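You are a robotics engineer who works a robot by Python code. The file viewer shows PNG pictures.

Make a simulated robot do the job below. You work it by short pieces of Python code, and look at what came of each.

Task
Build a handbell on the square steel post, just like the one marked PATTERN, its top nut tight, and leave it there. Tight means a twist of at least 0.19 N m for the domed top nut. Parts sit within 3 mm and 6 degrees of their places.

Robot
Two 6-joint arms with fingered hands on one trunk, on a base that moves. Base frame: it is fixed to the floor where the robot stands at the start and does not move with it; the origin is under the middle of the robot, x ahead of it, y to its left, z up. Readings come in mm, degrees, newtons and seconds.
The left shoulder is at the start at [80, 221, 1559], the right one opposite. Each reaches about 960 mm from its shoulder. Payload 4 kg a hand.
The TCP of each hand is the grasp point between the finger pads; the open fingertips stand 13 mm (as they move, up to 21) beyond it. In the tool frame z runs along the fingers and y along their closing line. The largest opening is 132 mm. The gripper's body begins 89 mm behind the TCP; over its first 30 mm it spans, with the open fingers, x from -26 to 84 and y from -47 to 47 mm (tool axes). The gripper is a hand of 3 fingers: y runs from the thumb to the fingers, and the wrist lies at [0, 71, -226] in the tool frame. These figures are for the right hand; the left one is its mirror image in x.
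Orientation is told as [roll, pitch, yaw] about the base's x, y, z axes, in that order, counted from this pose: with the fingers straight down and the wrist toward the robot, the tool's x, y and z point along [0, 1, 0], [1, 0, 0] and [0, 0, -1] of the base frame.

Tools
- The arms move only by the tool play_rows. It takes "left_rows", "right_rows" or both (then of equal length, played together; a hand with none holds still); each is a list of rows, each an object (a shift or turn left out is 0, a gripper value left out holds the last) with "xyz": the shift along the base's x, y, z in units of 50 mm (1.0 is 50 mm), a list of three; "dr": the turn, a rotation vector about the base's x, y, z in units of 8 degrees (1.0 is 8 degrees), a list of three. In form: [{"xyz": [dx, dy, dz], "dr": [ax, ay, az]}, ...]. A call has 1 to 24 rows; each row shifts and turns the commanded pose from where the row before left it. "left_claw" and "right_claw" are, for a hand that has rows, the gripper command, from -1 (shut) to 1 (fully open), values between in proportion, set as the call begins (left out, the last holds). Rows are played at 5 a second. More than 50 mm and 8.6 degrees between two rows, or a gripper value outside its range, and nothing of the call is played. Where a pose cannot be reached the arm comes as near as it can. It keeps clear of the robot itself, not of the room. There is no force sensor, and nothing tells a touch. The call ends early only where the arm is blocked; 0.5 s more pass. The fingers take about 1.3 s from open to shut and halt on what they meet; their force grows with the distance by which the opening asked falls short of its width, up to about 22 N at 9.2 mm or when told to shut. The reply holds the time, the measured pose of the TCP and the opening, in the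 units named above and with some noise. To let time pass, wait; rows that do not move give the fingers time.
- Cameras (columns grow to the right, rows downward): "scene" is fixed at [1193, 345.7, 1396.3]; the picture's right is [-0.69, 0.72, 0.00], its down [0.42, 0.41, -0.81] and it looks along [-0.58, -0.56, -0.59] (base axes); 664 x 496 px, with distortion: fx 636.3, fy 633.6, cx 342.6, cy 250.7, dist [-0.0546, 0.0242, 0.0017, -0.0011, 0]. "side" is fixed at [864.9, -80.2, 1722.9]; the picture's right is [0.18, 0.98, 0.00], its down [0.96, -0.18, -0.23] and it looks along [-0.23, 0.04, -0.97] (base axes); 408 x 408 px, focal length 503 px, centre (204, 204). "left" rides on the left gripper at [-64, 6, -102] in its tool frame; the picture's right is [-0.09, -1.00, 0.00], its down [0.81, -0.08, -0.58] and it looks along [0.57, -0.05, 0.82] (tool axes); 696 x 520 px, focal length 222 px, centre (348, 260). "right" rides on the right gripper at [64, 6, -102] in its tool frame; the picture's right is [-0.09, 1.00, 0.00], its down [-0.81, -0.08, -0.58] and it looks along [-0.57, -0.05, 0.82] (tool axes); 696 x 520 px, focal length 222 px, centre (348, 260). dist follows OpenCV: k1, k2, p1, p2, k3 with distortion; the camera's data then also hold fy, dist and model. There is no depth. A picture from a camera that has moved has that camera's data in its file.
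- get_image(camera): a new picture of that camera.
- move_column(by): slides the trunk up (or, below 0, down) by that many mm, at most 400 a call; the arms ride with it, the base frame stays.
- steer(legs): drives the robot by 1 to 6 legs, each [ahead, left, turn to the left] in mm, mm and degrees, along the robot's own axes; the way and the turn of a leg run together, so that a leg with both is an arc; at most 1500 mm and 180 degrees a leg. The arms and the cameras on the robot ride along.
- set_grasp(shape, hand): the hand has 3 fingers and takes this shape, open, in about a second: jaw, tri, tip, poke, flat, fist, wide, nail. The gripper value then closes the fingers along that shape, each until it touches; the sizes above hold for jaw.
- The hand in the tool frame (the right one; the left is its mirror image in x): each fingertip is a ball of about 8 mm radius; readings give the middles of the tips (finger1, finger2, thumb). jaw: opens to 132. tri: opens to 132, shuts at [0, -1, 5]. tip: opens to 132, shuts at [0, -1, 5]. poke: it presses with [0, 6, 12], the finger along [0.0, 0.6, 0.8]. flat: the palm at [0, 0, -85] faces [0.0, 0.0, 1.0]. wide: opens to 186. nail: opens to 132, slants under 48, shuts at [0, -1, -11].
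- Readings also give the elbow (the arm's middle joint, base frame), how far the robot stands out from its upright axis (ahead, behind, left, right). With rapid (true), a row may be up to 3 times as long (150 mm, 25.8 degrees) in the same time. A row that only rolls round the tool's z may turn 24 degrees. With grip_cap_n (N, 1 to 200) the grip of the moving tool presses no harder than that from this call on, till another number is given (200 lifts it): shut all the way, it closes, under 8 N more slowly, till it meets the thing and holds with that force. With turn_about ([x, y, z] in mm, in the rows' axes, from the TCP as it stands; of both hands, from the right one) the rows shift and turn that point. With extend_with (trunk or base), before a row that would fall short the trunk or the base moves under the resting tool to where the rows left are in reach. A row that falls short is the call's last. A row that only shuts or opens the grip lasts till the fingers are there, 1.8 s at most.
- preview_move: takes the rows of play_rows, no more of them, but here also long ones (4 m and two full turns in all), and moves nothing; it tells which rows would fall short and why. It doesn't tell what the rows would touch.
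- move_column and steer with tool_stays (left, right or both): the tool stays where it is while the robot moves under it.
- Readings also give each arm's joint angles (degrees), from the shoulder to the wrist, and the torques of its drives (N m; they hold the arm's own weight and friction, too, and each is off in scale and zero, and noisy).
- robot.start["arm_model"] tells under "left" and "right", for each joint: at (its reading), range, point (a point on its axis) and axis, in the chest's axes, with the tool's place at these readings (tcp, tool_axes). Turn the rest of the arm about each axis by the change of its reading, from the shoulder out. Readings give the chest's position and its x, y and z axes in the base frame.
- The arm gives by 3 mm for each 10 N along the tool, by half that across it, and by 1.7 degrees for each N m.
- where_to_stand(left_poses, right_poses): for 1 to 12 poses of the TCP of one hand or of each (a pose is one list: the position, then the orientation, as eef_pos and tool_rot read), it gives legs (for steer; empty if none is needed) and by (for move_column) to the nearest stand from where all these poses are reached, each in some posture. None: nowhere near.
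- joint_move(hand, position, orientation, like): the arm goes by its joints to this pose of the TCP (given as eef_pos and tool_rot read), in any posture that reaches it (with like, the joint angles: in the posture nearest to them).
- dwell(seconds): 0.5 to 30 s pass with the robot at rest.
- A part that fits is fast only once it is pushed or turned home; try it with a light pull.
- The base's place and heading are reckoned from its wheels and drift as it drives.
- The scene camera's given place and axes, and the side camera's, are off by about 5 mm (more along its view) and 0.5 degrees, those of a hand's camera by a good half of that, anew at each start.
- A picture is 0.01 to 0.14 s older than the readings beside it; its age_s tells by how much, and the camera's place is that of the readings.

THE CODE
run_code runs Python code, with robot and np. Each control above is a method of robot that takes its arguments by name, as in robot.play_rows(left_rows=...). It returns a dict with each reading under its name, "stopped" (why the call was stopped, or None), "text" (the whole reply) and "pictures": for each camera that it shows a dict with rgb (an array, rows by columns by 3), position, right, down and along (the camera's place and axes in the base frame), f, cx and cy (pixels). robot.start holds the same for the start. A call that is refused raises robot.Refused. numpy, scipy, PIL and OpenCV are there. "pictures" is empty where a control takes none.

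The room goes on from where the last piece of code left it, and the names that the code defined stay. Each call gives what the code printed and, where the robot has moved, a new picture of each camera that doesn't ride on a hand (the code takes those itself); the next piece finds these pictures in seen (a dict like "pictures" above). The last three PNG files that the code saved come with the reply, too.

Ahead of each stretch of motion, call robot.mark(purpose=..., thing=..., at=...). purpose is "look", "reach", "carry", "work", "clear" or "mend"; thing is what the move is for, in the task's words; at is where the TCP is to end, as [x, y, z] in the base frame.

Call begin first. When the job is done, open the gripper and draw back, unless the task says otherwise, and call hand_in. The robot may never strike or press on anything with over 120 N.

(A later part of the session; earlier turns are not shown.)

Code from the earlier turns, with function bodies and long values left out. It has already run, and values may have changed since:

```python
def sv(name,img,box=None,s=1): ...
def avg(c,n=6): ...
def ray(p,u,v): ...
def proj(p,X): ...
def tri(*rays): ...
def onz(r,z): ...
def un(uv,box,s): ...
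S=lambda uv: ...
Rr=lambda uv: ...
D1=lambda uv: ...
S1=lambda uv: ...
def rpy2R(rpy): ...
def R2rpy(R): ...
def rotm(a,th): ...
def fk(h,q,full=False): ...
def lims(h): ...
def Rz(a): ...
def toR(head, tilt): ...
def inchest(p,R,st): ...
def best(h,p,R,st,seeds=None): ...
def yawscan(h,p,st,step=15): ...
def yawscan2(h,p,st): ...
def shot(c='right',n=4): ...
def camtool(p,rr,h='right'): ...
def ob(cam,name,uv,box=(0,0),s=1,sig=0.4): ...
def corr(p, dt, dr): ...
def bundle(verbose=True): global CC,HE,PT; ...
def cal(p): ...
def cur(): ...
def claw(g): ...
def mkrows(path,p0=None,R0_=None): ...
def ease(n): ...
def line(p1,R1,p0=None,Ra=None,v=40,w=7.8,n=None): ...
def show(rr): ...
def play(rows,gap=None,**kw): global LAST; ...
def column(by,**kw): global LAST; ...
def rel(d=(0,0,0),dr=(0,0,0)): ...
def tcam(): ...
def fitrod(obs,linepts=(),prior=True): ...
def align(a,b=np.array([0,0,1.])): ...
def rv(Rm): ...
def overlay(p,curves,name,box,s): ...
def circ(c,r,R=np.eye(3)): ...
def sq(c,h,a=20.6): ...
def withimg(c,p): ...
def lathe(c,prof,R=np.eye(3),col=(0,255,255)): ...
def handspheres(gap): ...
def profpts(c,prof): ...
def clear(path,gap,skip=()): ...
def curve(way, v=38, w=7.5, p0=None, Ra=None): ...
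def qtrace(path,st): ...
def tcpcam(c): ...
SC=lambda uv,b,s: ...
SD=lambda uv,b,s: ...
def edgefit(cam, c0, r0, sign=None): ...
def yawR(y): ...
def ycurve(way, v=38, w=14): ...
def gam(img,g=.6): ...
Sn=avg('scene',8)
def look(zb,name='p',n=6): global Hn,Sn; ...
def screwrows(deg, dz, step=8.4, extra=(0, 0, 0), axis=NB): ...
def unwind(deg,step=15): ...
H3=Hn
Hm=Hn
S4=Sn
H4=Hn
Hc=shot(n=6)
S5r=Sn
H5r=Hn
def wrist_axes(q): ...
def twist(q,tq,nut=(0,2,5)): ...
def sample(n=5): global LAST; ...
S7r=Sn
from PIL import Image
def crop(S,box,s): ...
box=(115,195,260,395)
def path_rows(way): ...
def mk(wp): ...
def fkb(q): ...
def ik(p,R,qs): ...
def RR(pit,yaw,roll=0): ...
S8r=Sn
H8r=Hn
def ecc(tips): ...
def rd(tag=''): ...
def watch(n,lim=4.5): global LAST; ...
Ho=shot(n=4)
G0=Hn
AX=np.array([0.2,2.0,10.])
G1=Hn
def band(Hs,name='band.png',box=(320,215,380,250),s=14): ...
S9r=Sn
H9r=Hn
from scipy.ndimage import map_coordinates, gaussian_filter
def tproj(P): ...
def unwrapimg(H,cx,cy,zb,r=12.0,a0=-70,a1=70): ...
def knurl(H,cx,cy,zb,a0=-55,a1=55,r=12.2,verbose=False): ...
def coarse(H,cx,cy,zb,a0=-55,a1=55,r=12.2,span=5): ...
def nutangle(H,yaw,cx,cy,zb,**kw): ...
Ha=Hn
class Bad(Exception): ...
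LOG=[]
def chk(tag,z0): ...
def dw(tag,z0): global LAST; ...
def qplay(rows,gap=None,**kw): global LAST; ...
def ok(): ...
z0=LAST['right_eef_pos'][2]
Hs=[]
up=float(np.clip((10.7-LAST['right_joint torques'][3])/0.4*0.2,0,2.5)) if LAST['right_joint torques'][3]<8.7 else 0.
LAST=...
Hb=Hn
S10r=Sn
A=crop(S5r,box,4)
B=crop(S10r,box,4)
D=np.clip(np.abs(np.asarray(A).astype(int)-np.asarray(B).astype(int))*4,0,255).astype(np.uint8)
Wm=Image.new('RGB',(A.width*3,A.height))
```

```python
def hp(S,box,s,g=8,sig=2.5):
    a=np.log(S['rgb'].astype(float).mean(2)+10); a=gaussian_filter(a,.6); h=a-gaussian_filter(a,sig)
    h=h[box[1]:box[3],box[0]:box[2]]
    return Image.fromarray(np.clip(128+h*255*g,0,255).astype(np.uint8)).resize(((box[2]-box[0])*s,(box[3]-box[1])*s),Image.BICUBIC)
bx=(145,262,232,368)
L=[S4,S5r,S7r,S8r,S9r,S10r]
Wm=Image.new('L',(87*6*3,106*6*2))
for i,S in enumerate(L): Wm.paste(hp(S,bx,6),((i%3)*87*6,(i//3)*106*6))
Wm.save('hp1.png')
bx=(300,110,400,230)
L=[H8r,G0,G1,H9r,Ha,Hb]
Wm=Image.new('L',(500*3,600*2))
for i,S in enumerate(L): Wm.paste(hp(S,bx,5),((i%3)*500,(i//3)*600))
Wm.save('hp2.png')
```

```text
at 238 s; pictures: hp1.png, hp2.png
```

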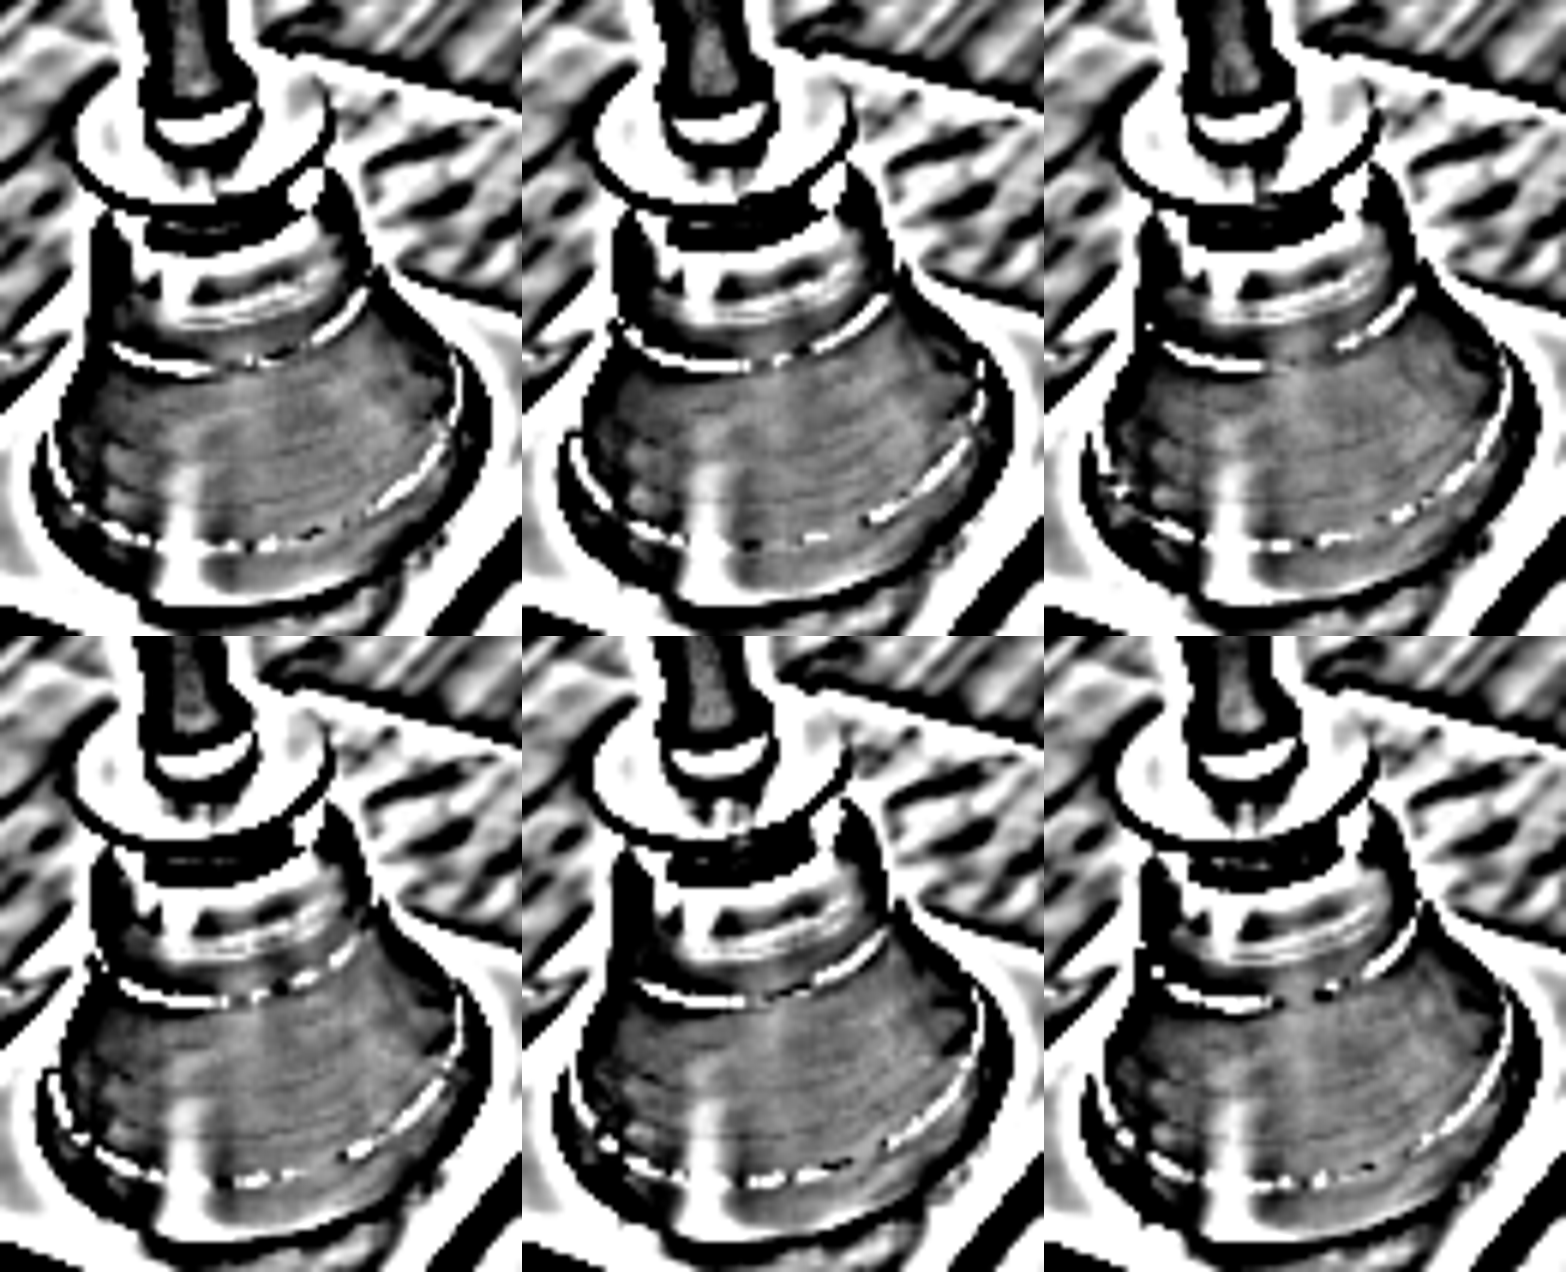

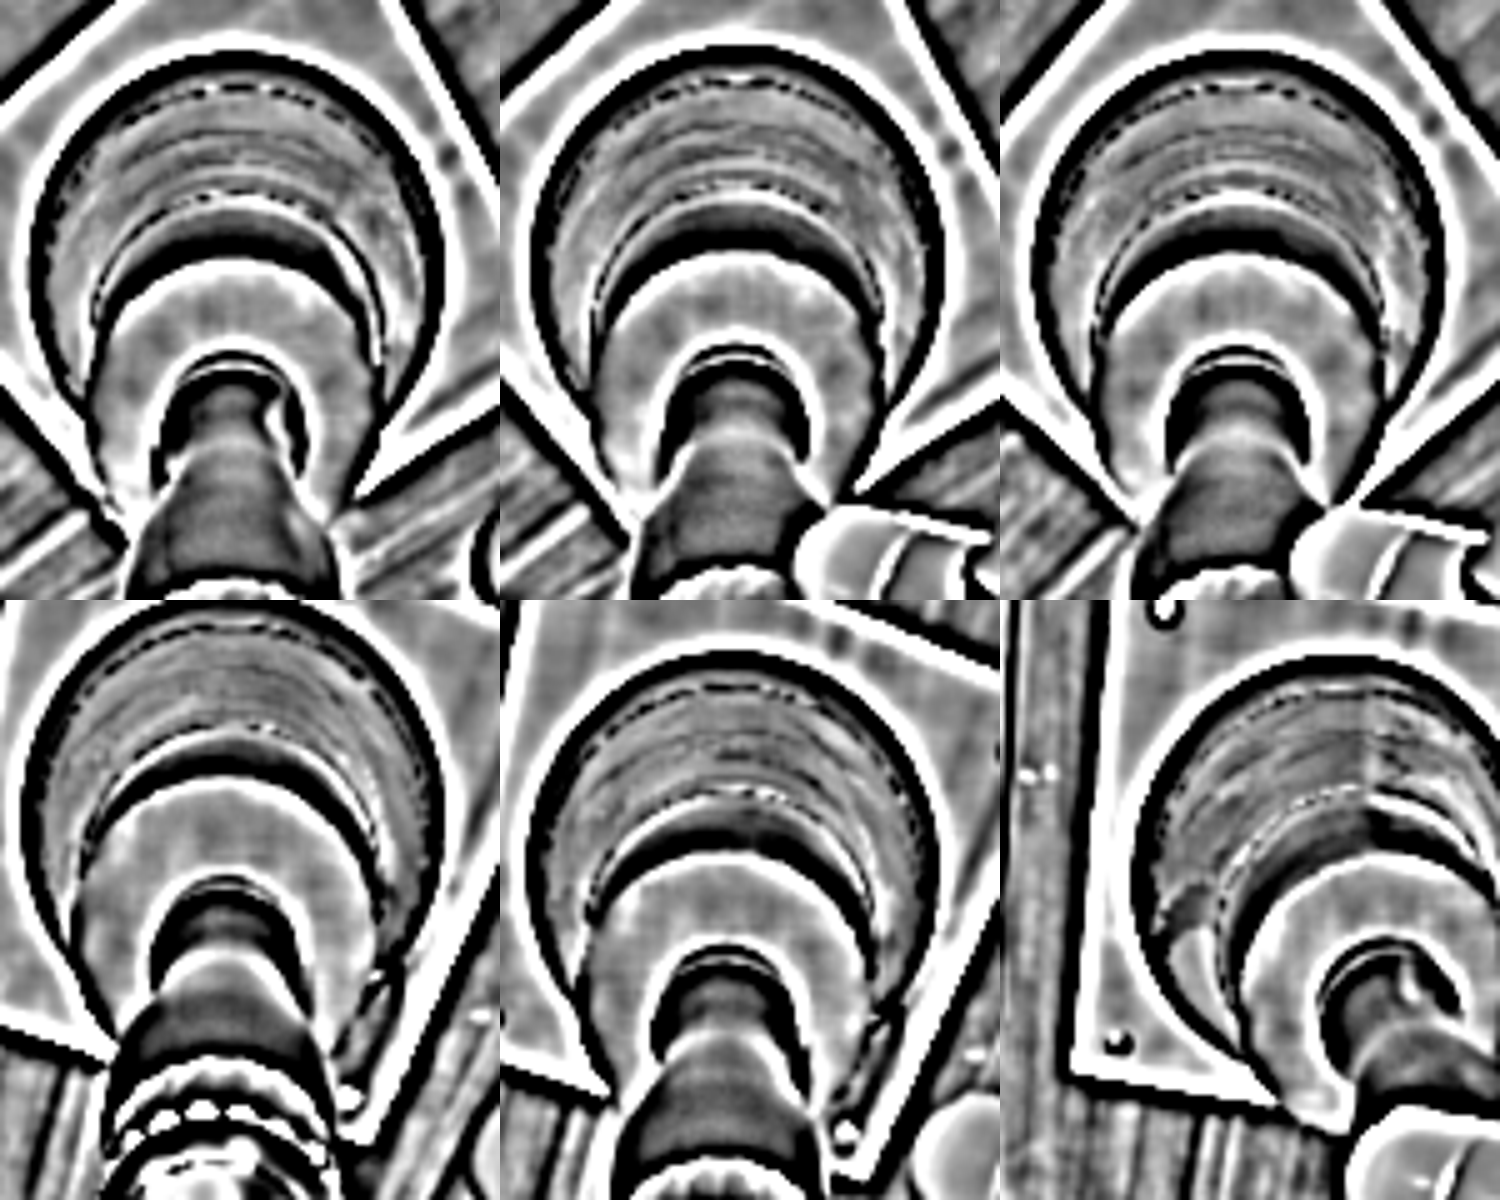

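```python
def discfit(H,z,cx=0,cy=1):
    im=gaussian_filter(H['rgb'][...,2].astype(float),.5); A=np.radians(np.arange(-95,96,3.0)); best=None
    for r in np.arange(22,31,1.0):
      for dx in np.arange(-5,5.1,.7):
        for dy in np.arange(-5,5.1,.7):
            v=[]
            for q in (-.8,.8):
                uv=tproj(np.c_[cx+dx+(r+q)*np.cos(A),cy+dy+(r+q)*np.sin(A),np.full(len(A),z)]); v.append(map_coordinates(im,[uv[:,1],uv[:,0]],order=1))
            s=np.mean(v[0]-v[1])
            if best is None or s>best[0]: best=(s,cx+dx,cy+dy,r)
    from scipy.optimize import minimize
    def f(x):
        v=[]
        for q in (-.8,.8):
            uv=tproj(np.c_[x[0]+(x[2]+q)*np.cos(A),x[1]+(x[2]+q)*np.sin(A),np.full(len(A),z)]); v.append(map_coordinates(im,[uv[:,1],uv[:,0]],order=1))
        return -np.mean(v[0]-v[1])
    return minimize(f,best[1:],method='Nelder-Mead').x
def discun(H,z,yaw,c):
    Aw=np.arange(0,360,1.0); rr=np.arange(0.62,0.93,.015)*c[2]
    at=((Aw+yaw+180)%360-180)   # tool angle = clockwise world angle + yaw
    aa,r2=np.meshgrid(np.radians(at),rr)
    uv=tproj(np.c_[c[0]+(r2*np.cos(aa)).ravel(),c[1]+(r2*np.sin(aa)).ravel(),np.full(aa.size,z)])
    im=np.log(H['rgb'].astype(float).mean(2)); v=map_coordinates(im,[uv[:,1],uv[:,0]],order=3).reshape(aa.shape)
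    m=np.abs(at)<115
    w=np.tile(m.astype(float),(len(rr),1))
    lo=gaussian_filter(v*w,(0,10),mode='wrap')/np.maximum(gaussian_filter(w,(0,10),mode='wrap'),1e-6)
    return gaussian_filter((v-lo)*w,(1,1),mode='wrap'),m
DS={}
for nm,H,yaw,z,c0 in [('H3',H3,-158.9,986.3,(2,3)),('Hm',Hm,3.0,985.2,(0,1)),('H4',H4,-158.7,987.2,(1,0)),('Hc5',Hc,171.3,985.1,(0,3)),('H5r',H5r,3.4,986.2,(0,1)),('H8r',H8r,169.8,981,(0,1)),('G0',G0,169.8,983.3,(0,1)),('G1',G1,161.9,983.3,(0,1)),('H9r',H9r,134.8,983.2,(12,0)),('Ha',Ha,134.8,983.8,(0,0))]:
    c=discfit(H,z-884.7,*c0); DS[nm]=discun(H,z-884.7,yaw,c); print(nm,c.round(1))
Image.fromarray(np.clip(128+np.vstack([np.vstack([v[0],np.ones((2,360))]) for v in DS.values()])*255*14,0,255).astype(np.uint8)).resize((1440,len(DS)*23*4),Image.BICUBIC).save('disc.png')
def xc(a,b):
    (u,mu),(v,mv)=DS[a],DS[b]; out=[]
    for s in range(-180,180):
        m=mu&np.roll(mv,-s)
        if m.sum()<70: out.append(0); continue
        x=np.clip(u[:,m],-.03,.03).ravel(); y=np.clip(np.roll(v,-s,1)[:,m],-.03,.03).ravel(); out.append(np.corrcoef(x,y)[0,1])
    k=int(np.argmax(out)); return k-180,round(out[k],2)
for a,b in [('H3','H4'),('H4','Hc5'),('Hc5','H5r'),('Hc5','H8r'),('H8r','G0'),('G0','G1'),('G1','H9r'),('G0','H9r'),('H9r','Ha'),('H5r','Ha'),('Hm','H5r')]: print(a,b,xc(a,b))
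```

```text
H3 [ 5.5  2.6 26.3]
Hm [ 1.5  1.8 25.6]
H4 [ 3.7 -0.7 25.8]
Hc5 [ 1.9  1.  25.7]
H5r [ 1.5  0.5 25.8]
H8r [ 2.5  0.5 24.9]
G0 [ 2.4  1.  25.6]
G1 [ 2.3  1.3 25.4]
H9r [13.4 -0.  25.9]
Ha [ 2.5 -1.  25.6]
H3 H4 (-166, np.float64(0.55))
H4 Hc5 (-2, np.float64(0.75))
Hc5 H5r (20, np.float64(0.65))
Hc5 H8r (20, np.float64(0.62))
H8r G0 (-1, np.float64(0.87))
G0 G1 (3, np.float64(0.84))
G1 H9r (102, np.float64(0.65))
G0 H9r (-45, np.float64(0.53))
H9r Ha (0, np.float64(0.84))
H5r Ha (179, np.float64(0.48))
Hm H5r (4, np.float64(0.75))
at 238 s; pictures: disc.png
```

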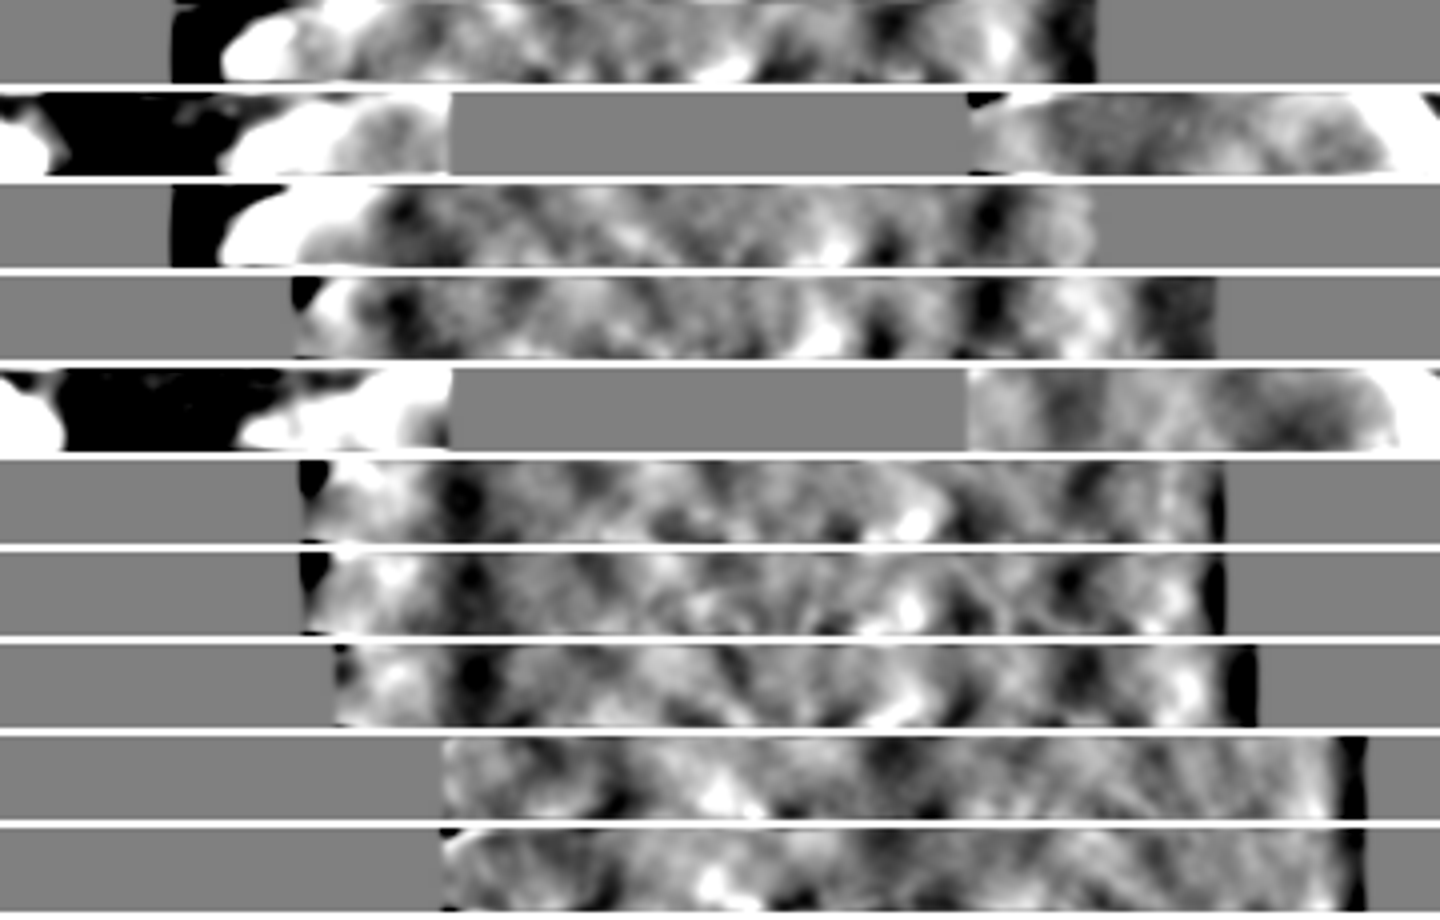

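```python
robot.mark(purpose='reach',thing='domed top nut',at=[878.2,-242.3,983.3])
p,R=cur(); y0=LAST['right_tool_rot'][2]; tgt=np.array([878.2,-242.4,983.4])
S_=[.3,.65,.9,1,1,1,1,1]; U_=[0,.02,.1,.27,.5,.73,.91,1]
wp=[(p[0]+(tgt[0]-p[0])*s,p[1]+(tgt[1]-p[1])*s,p[2]+(tgt[2]-p[2])*u,0,y0+(169.8-y0)*(i+1)/8) for i,(s,u) in enumerate(zip(S_,U_))]
rows=mk(wp); print(np.round([np.linalg.norm(r['dr'])*8 for r in rows],2))
play(rows,gap=56)
B0=sample(3)
look(972.7,n=8); Ha2=Hn
z=B0['pose'][2]
print(nutangle(Ha2,B0['pose'][5],0,1,z-972.7), 'ref Ho', nutangle(Ho,169.8,0,1,10.7))
c=discfit(Ha2,z-884.7,0,1); DS['Ha2']=discun(Ha2,z-884.7,B0['pose'][5],c); print(c, xc('Ha','Ha2'), xc('G0','Ha2'))
```

```text
[5.6  5.59 5.59 5.59 5.59 5.59 5.59 5.59]
t 239.8 stopped None pos [877.9, -244.3, 981.9] rot [0.1, 0.1, 169.6] gap 55.6 tips [[12.0, 36.4, 5.4], [-11.2, 36.2, 4.8], [0.7, -37.2, 4.0]]
   q [11.7, 13.8, 0.0, 79.2, -14.7, -55.3, -157.1] tq [3.62, 14.29, -1.02, 11.39, -0.15, 0.23, -0.11] chest [194.7, -118.3, 1585.7]
pose [ 878.07 -244.23  982.03    0.1     0.1   169.53] tips [[12.0, 36.4, 5.4], [-11.2, 36.2, 4.8], [0.7, -37.2, 4.0]]
 tq [ 3.12 14.44 -0.51 11.13 -0.36  0.22 -0.02] sd [0.21 0.53 0.11 0.48 0.05 0.07 0.09] twist 0.108 +- 0.083 F [ 1.2 -1.5 -0.4]
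{'cx': -1.3, 'cy': 1.96, 'amp': 0.104, 'ph': 3.19, 'res': 0.09, 'cw': 13.7} ref Ho {'cx': -0.6, 'cy': 0.79, 'amp': 0.109, 'ph': 8.12, 'res': 0.14, 'cw': 0.3}
[ 0.47   1.783 25.48 ] (-2, np.float64(0.77)) (105, np.float64(0.53))
at 241 s; pictures: scene, side, p1.png, p2.png
```

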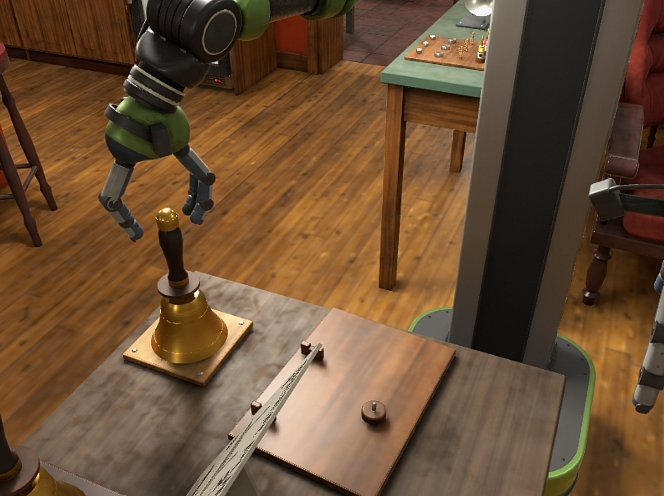

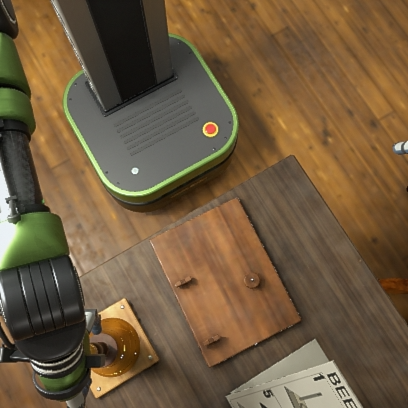

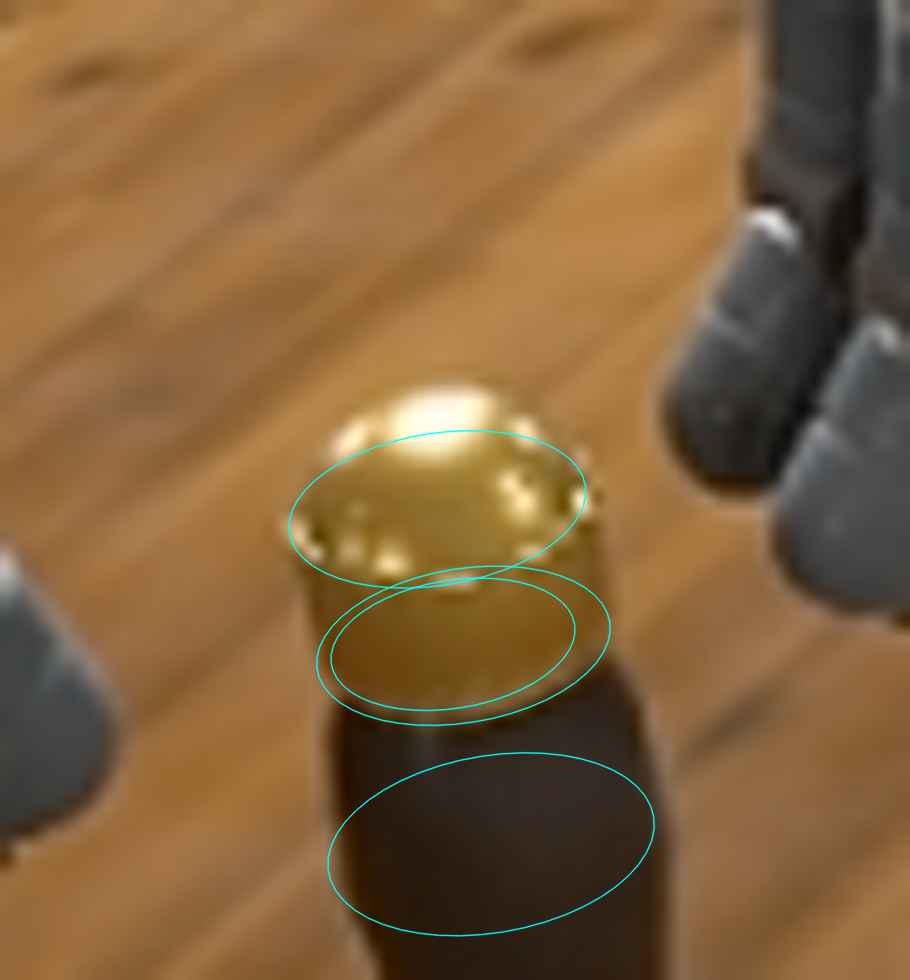

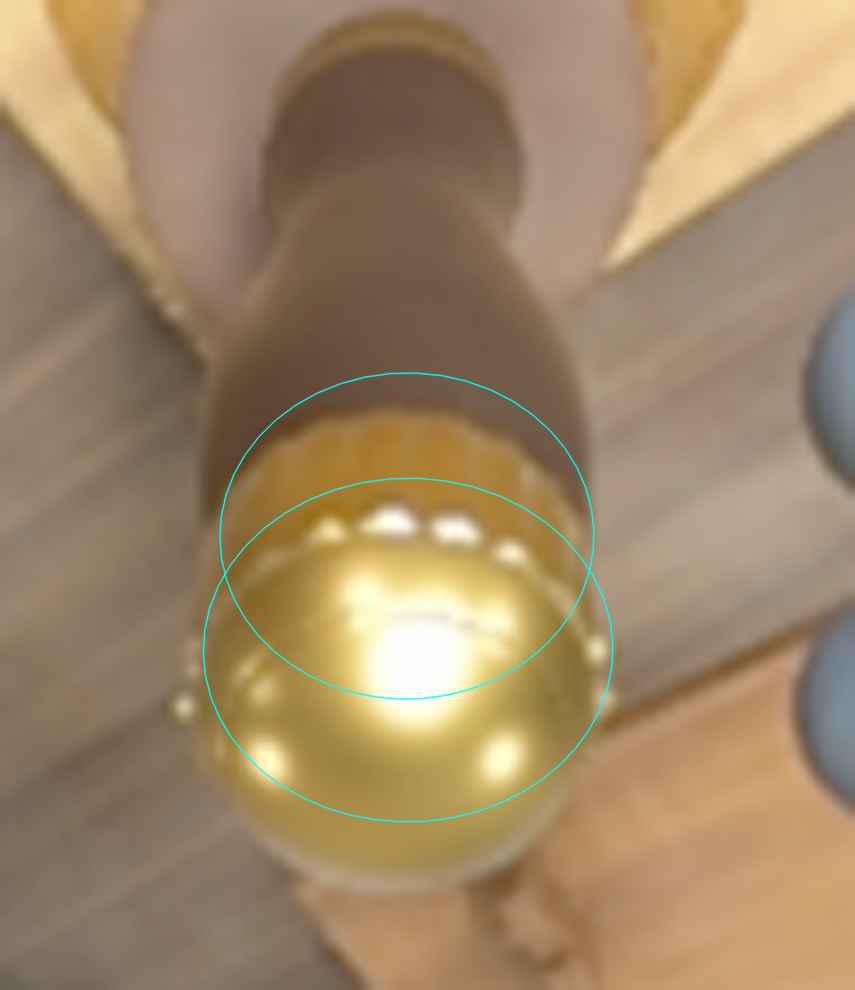

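```python
def state():
    tp=np.array(LAST['right_fingertips']); e=ecc(tp)
    return e,tp
def bad():
    e,tp=state(); h=LAST['right_eef_pos'][2]-tp[:,2]-972.7
    return e[2]<16.6 or abs(e[0])>2.6 or h.max()>11.5 or abs(e[1]-2)>3
def release():
    e,tp=state()
    if tp[2,1]<-7 and tp[:2,1].min()>2 and tp[:2,1].max()>10: play([rel()],gap=56); return 'opened'
    play([rel((0,0,12)),rel((0,0,12)),rel((0,0,10))],gap=14); return 'lifted off'
def hold(n,tag=' '):
    global LAST
    for i in range(n):
        if bad(): raise Bad()
        LAST=robot.dwell(seconds=0.5); rd(tag)
    if bad(): raise Bad()
robot.mark(purpose='work',thing='domed top nut',at=[877.6,-243.4,983.3])
play([rel((-0.6,0.6,1.0))])
Hx=shot(n=4); print(nutangle(Hx,LAST['right_tool_rot'][2],0,1,10.6))
res='held'
try:
    qplay([rel()],gap=0,grip_cap_n=5); rd('5N')
    hold(5)
except Bad:
    res=release()
print(res)
look(972.7,n=4)
try: print(nutangle(Hn,LAST['right_tool_rot'][2],0,1.5,10.6,a1=20))
except Exception as e: print('no fit')
```

```text
t 242.1 stopped None pos [878.1, -243.9, 984.6] rot [0.1, 0.0, 169.5] gap 55.6 tips [[12.0, 36.4, 5.4], [-11.2, 36.2, 4.8], [0.7, -37.2, 4.0]]
   q [11.6, 13.6, 0.0, 79.6, -14.7, -55.6, -156.9] tq [3.12, 13.28, -0.7, 11.25, -0.33, 0.11, -0.02] chest [194.8, -118.2, 1585.7]
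{'cx': -0.83, 'cy': 0.78, 'amp': 0.154, 'ph': 3.79, 'res': 0.09, 'cw': 14.3}
5N t 244.4 pos [877.1, -242.4, 986.6] yaw 169.5 tips [[12.1, 13.9, 6.1], [-12.7, 12.9, 5.6], [-0.4, -15.0, 3.9]] nut [ 0.2  1.9 16.9] tw -0.06 F [-0.6  1.7  0.5] tq [2.55, 9.6, -0.42, 6.29, 0.27, -0.34, 0.01]
  t 244.9 pos [879.6, -243.7, 986.5] yaw 169.6 tips [[12.5, 16.0, 6.3], [-11.1, 12.8, 4.5], [-0.1, -11.9, 4.0]] nut [ 2.1  3.9 15.9] tw 0.04 F [-0.8  3.5  1. ] tq [1.47, 9.19, -0.86, 6.58, 0.46, -0.74, 0.11]
t 246.1 stopped None pos [877.8, -243.0, 984.0] rot [0.3, -0.1, 169.5] gap 55.6 tips [[12.2, 36.4, 6.2], [-12.6, 36.4, 4.9], [0.3, -36.8, 3.3]]
   q [11.6, 13.6, 0.0, 79.6, -14.7, -55.6, -157.0] tq [2.99, 14.85, -1.08, 12.0, -0.42, 0.24, -0.06] chest [194.9, -118.4, 1585.8]
opened
{'cx': -0.36, 'cy': 0.37, 'amp': 0.162, 'ph': 6.06, 'res': 0.06, 'cw': 16.6}
at 246 s; pictures: scene, side, p1.png, p2.png
```

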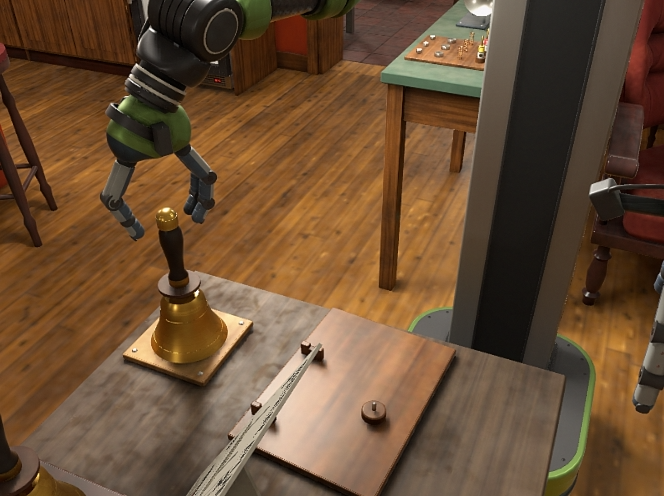

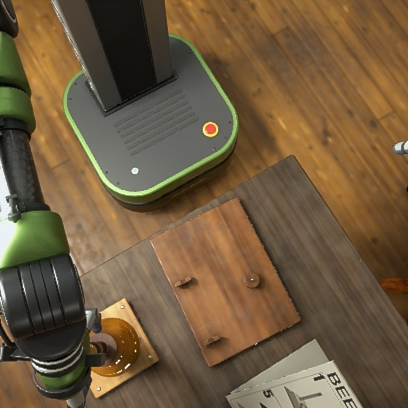

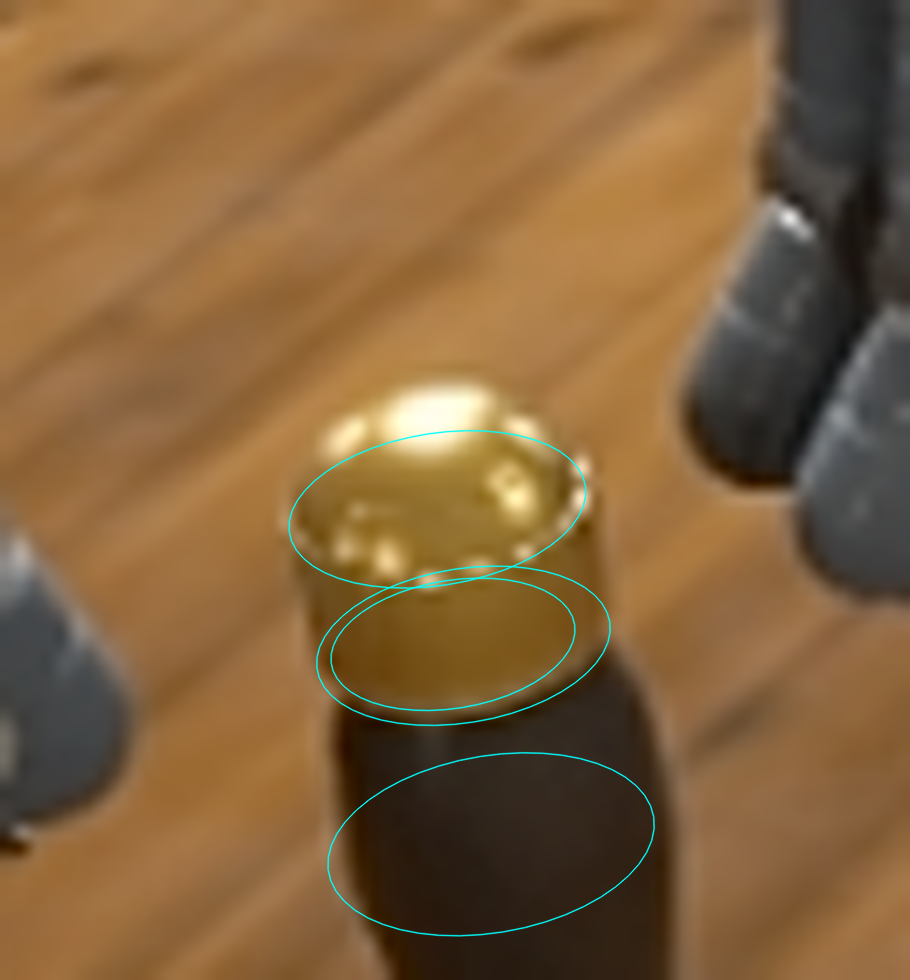

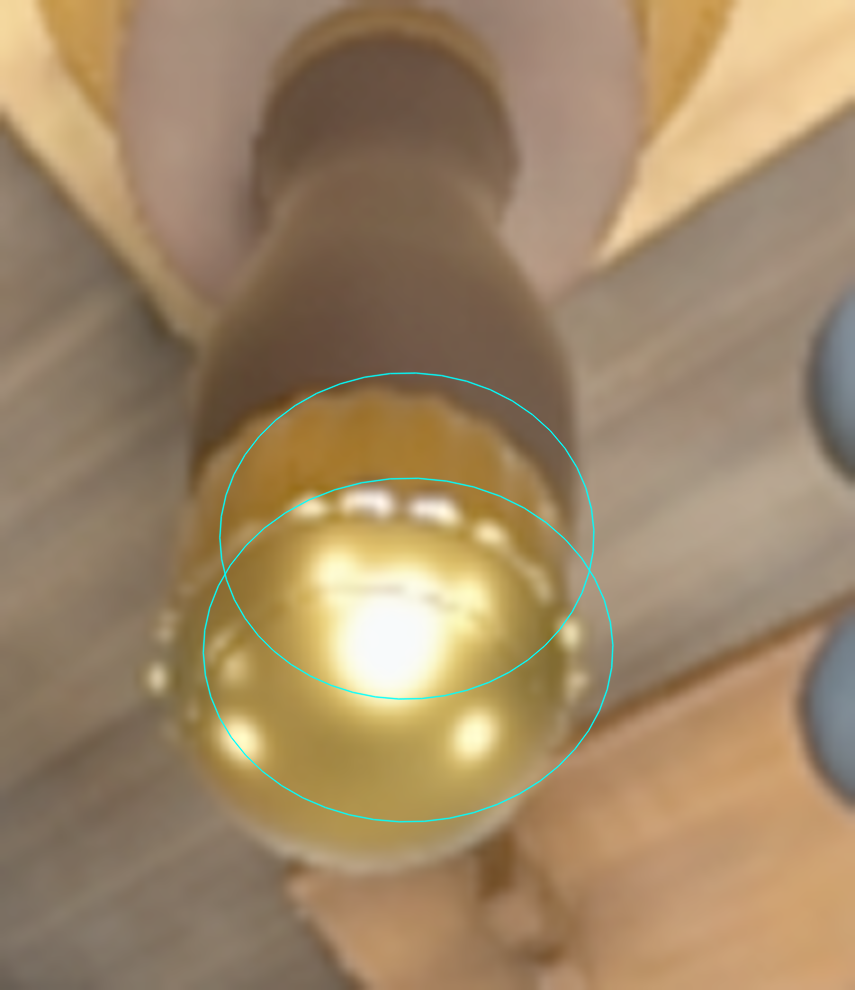

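```python
Hp=Hn
play([rel((0.8,-0.1,1.3))])
res='held'; Hs=[]
try:
    qplay([rel()],gap=17,grip_cap_n=22); rd('ask17'); print(LAST['right_finger_gap'])
    Hs.append(shot(n=1))
    hold(4); print(LAST['right_finger_gap'])
except Bad:
    res=release()
print(res)
look(972.7,n=4)
for h in Hs+[Hn]:
    try: print(nutangle(h,LAST['right_tool_rot'][2],0,1.5,12.3,a1=20))
    except Exception as e: print('no fit')
band(Hs+[Hn],box=(305,205,400,285),s=7)
```

```text
t 246.6 stopped None pos [878.0, -243.5, 985.4] rot [0.3, -0.1, 169.5] gap 55.7 tips [[12.2, 36.4, 6.2], [-12.6, 36.4, 4.9], [0.3, -36.8, 3.3]]
   q [11.6, 13.8, 0.0, 79.6, -14.7, -55.7, -157.0] tq [2.26, 14.78, -0.84, 10.93, -0.3, 0.27, -0.14] chest [195.2, -118.7, 1585.8]
ask17 t 248.4 pos [878.7, -242.9, 987.0] yaw 169.5 tips [[11.9, 13.4, 4.2], [-12.2, 13.9, 3.8], [-0.4, -13.9, 1.6]] nut [-0.4  2.5 16.4] tw 0.02 F [-0.4 -0.8 -0.2] tq [2.81, 12.99, -1.95, 9.82, 0.04, 0.21, 0.06]
19.9
t 249.7 stopped None pos [878.3, -244.5, 985.6] rot [0.3, -0.1, 169.5] gap 54.7 tips [[11.9, 35.1, 5.6], [-11.9, 35.8, 6.4], [-0.8, -37.6, 4.0]]
   q [11.6, 13.7, 0.0, 79.7, -14.7, -55.8, -157.1] tq [2.83, 14.99, -1.04, 10.21, -0.42, 0.25, -0.05] chest [195.0, -118.6, 1585.8]
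opened
no fit
{'cx': -0.66, 'cy': 1.89, 'amp': 0.147, 'ph': 17.83, 'res': 0.05, 'cw': 10.3}
at 250 s; pictures: scene, side, p1.png, p2.png, band.png
```

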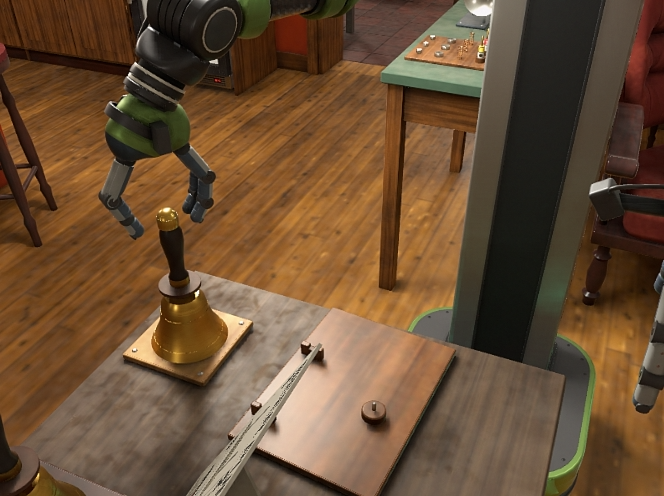

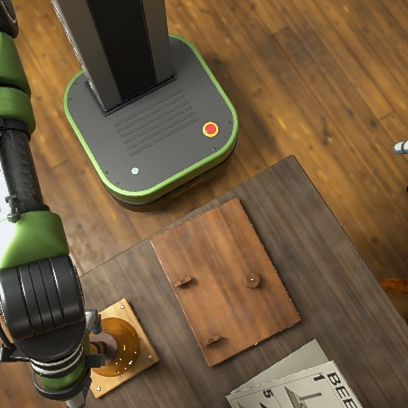

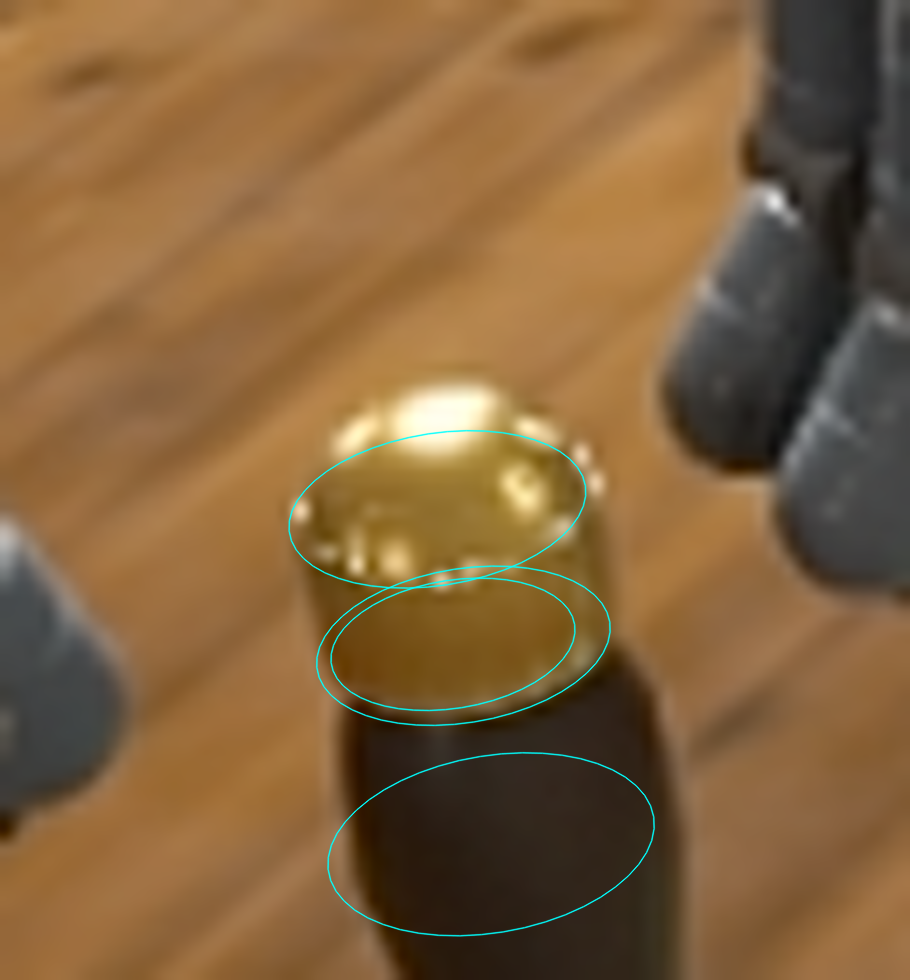

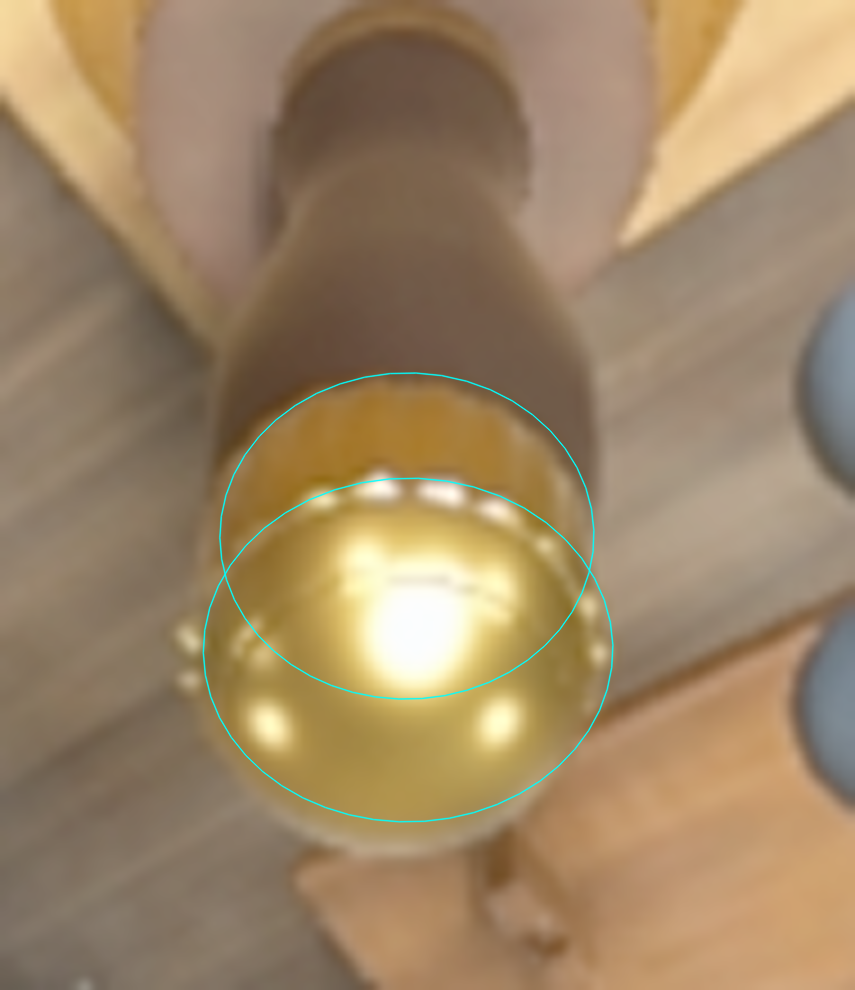

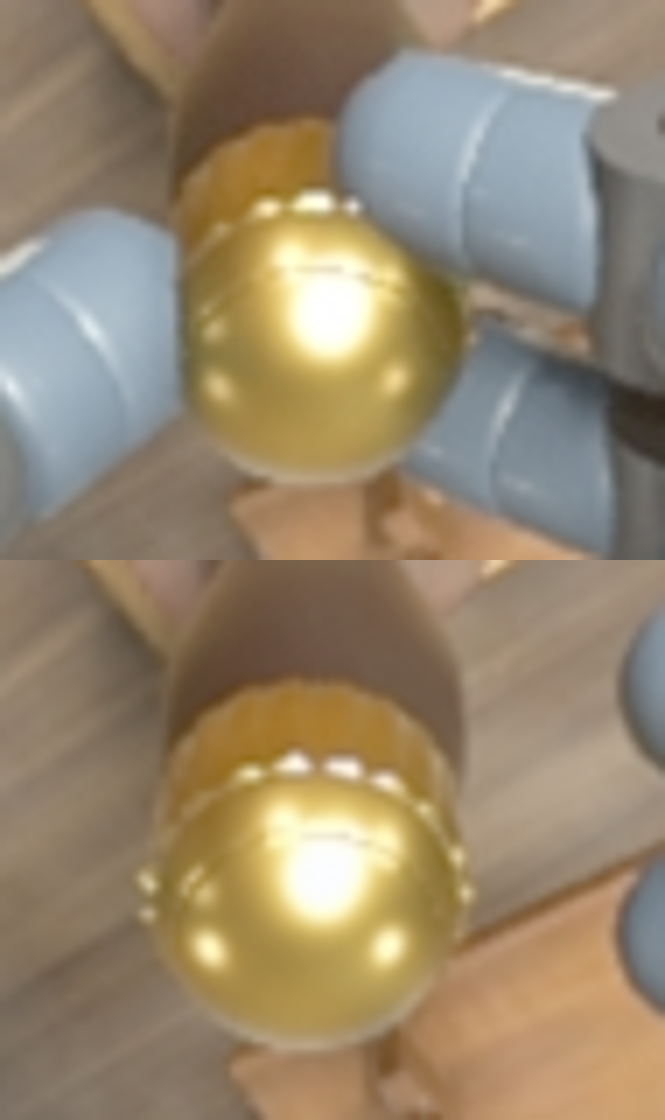

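```python
Hq=shot(n=10)
for nm,H,yaw,z in [('Hx',Hx,169.5,983.5),('Hp',Hp,169.5,983.5),('Hq',Hq,169.5,985)]:
    c=discfit(H,z-884.7,0,1); DS[nm]=discun(H,z-884.7,yaw,c); print(nm,c.round(1),nutangle(H,yaw,0,1,z-972.7))
def xc2(a,b,rng=25):
    (u,mu),(v,mv)=DS[a],DS[b]; out=[]
    from scipy.ndimage import binary_erosion
    for s in range(-rng,rng+1):
        m=mu&np.roll(mv,-s); m=np.array([m[(np.arange(-20,21)+i)%360].all() for i in range(360)])
        x=np.clip(u[2:-3,m],-.03,.03).ravel(); y=np.clip(np.roll(v,-s,1)[2:-3,m],-.03,.03).ravel(); out.append(np.corrcoef(x,y)[0,1])
    k=int(np.argmax(out)); d=0
    if 0<k<len(out)-1: d=0.5*(out[k-1]-out[k+1])/(out[k-1]-2*out[k]+out[k+1])
    return round(float(k-rng+d),1),round(float(out[k]),2)
for a,b in [('H8r','G0'),('G0','G1'),('H9r','Ha'),('Ha','Ha2'),('Ha2','Hx'),('Hx','Hp'),('Hp','Hq')]: print(a,b,xc2(a,b))
print(xc2('G1','H9r',70),xc2('G0','Ha2',70),xc2('H3','H4',70),xc2('H4','Hc5',70),xc2('Hc5','H8r',70))
ks=['G0','G1','Ha','Ha2','Hx','Hp','Hq']
Image.fromarray(np.clip(128+np.vstack([np.vstack([DS[k][0],np.ones((2,360))]) for k in ks])*255*14,0,255).astype(np.uint8)).resize((1440,len(ks)*23*4),Image.BICUBIC).save('disc.png')
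Sq=avg('scene',12)
crop(Sq,(140,195,200,260),15).save('nutzoom.png')
```

```text
Hx [ 1.4  0.6 25.1] {'cx': -0.92, 'cy': 0.77, 'amp': 0.153, 'ph': 3.79, 'res': 0.09, 'cw': 14.3}
Hp [ 1.1  1.2 25.7] {'cx': -0.4, 'cy': 0.48, 'amp': 0.159, 'ph': 6.1, 'res': 0.09, 'cw': 16.6}
Hq [ 0.7  2.6 25.6] {'cx': -0.61, 'cy': 2.03, 'amp': 0.126, 'ph': 17.86, 'res': 0.09, 'cw': 10.4}
H8r G0 (-0.8, 0.87)
G0 G1 (1.3, 0.87)
H9r Ha (-0.5, 0.87)
Ha Ha2 (-1.3, 0.84)
Ha2 Hx (-0.0, 0.85)
Hx Hp (6.2, 0.83)
Hp Hq (-4.7, 0.9)
(-46.5, 0.64) (-44.1, 0.51) (23.8, 0.42) (-1.5, 0.88) (21.7, 0.79)
at 250 s; pictures: disc.png, nutzoom.png
```

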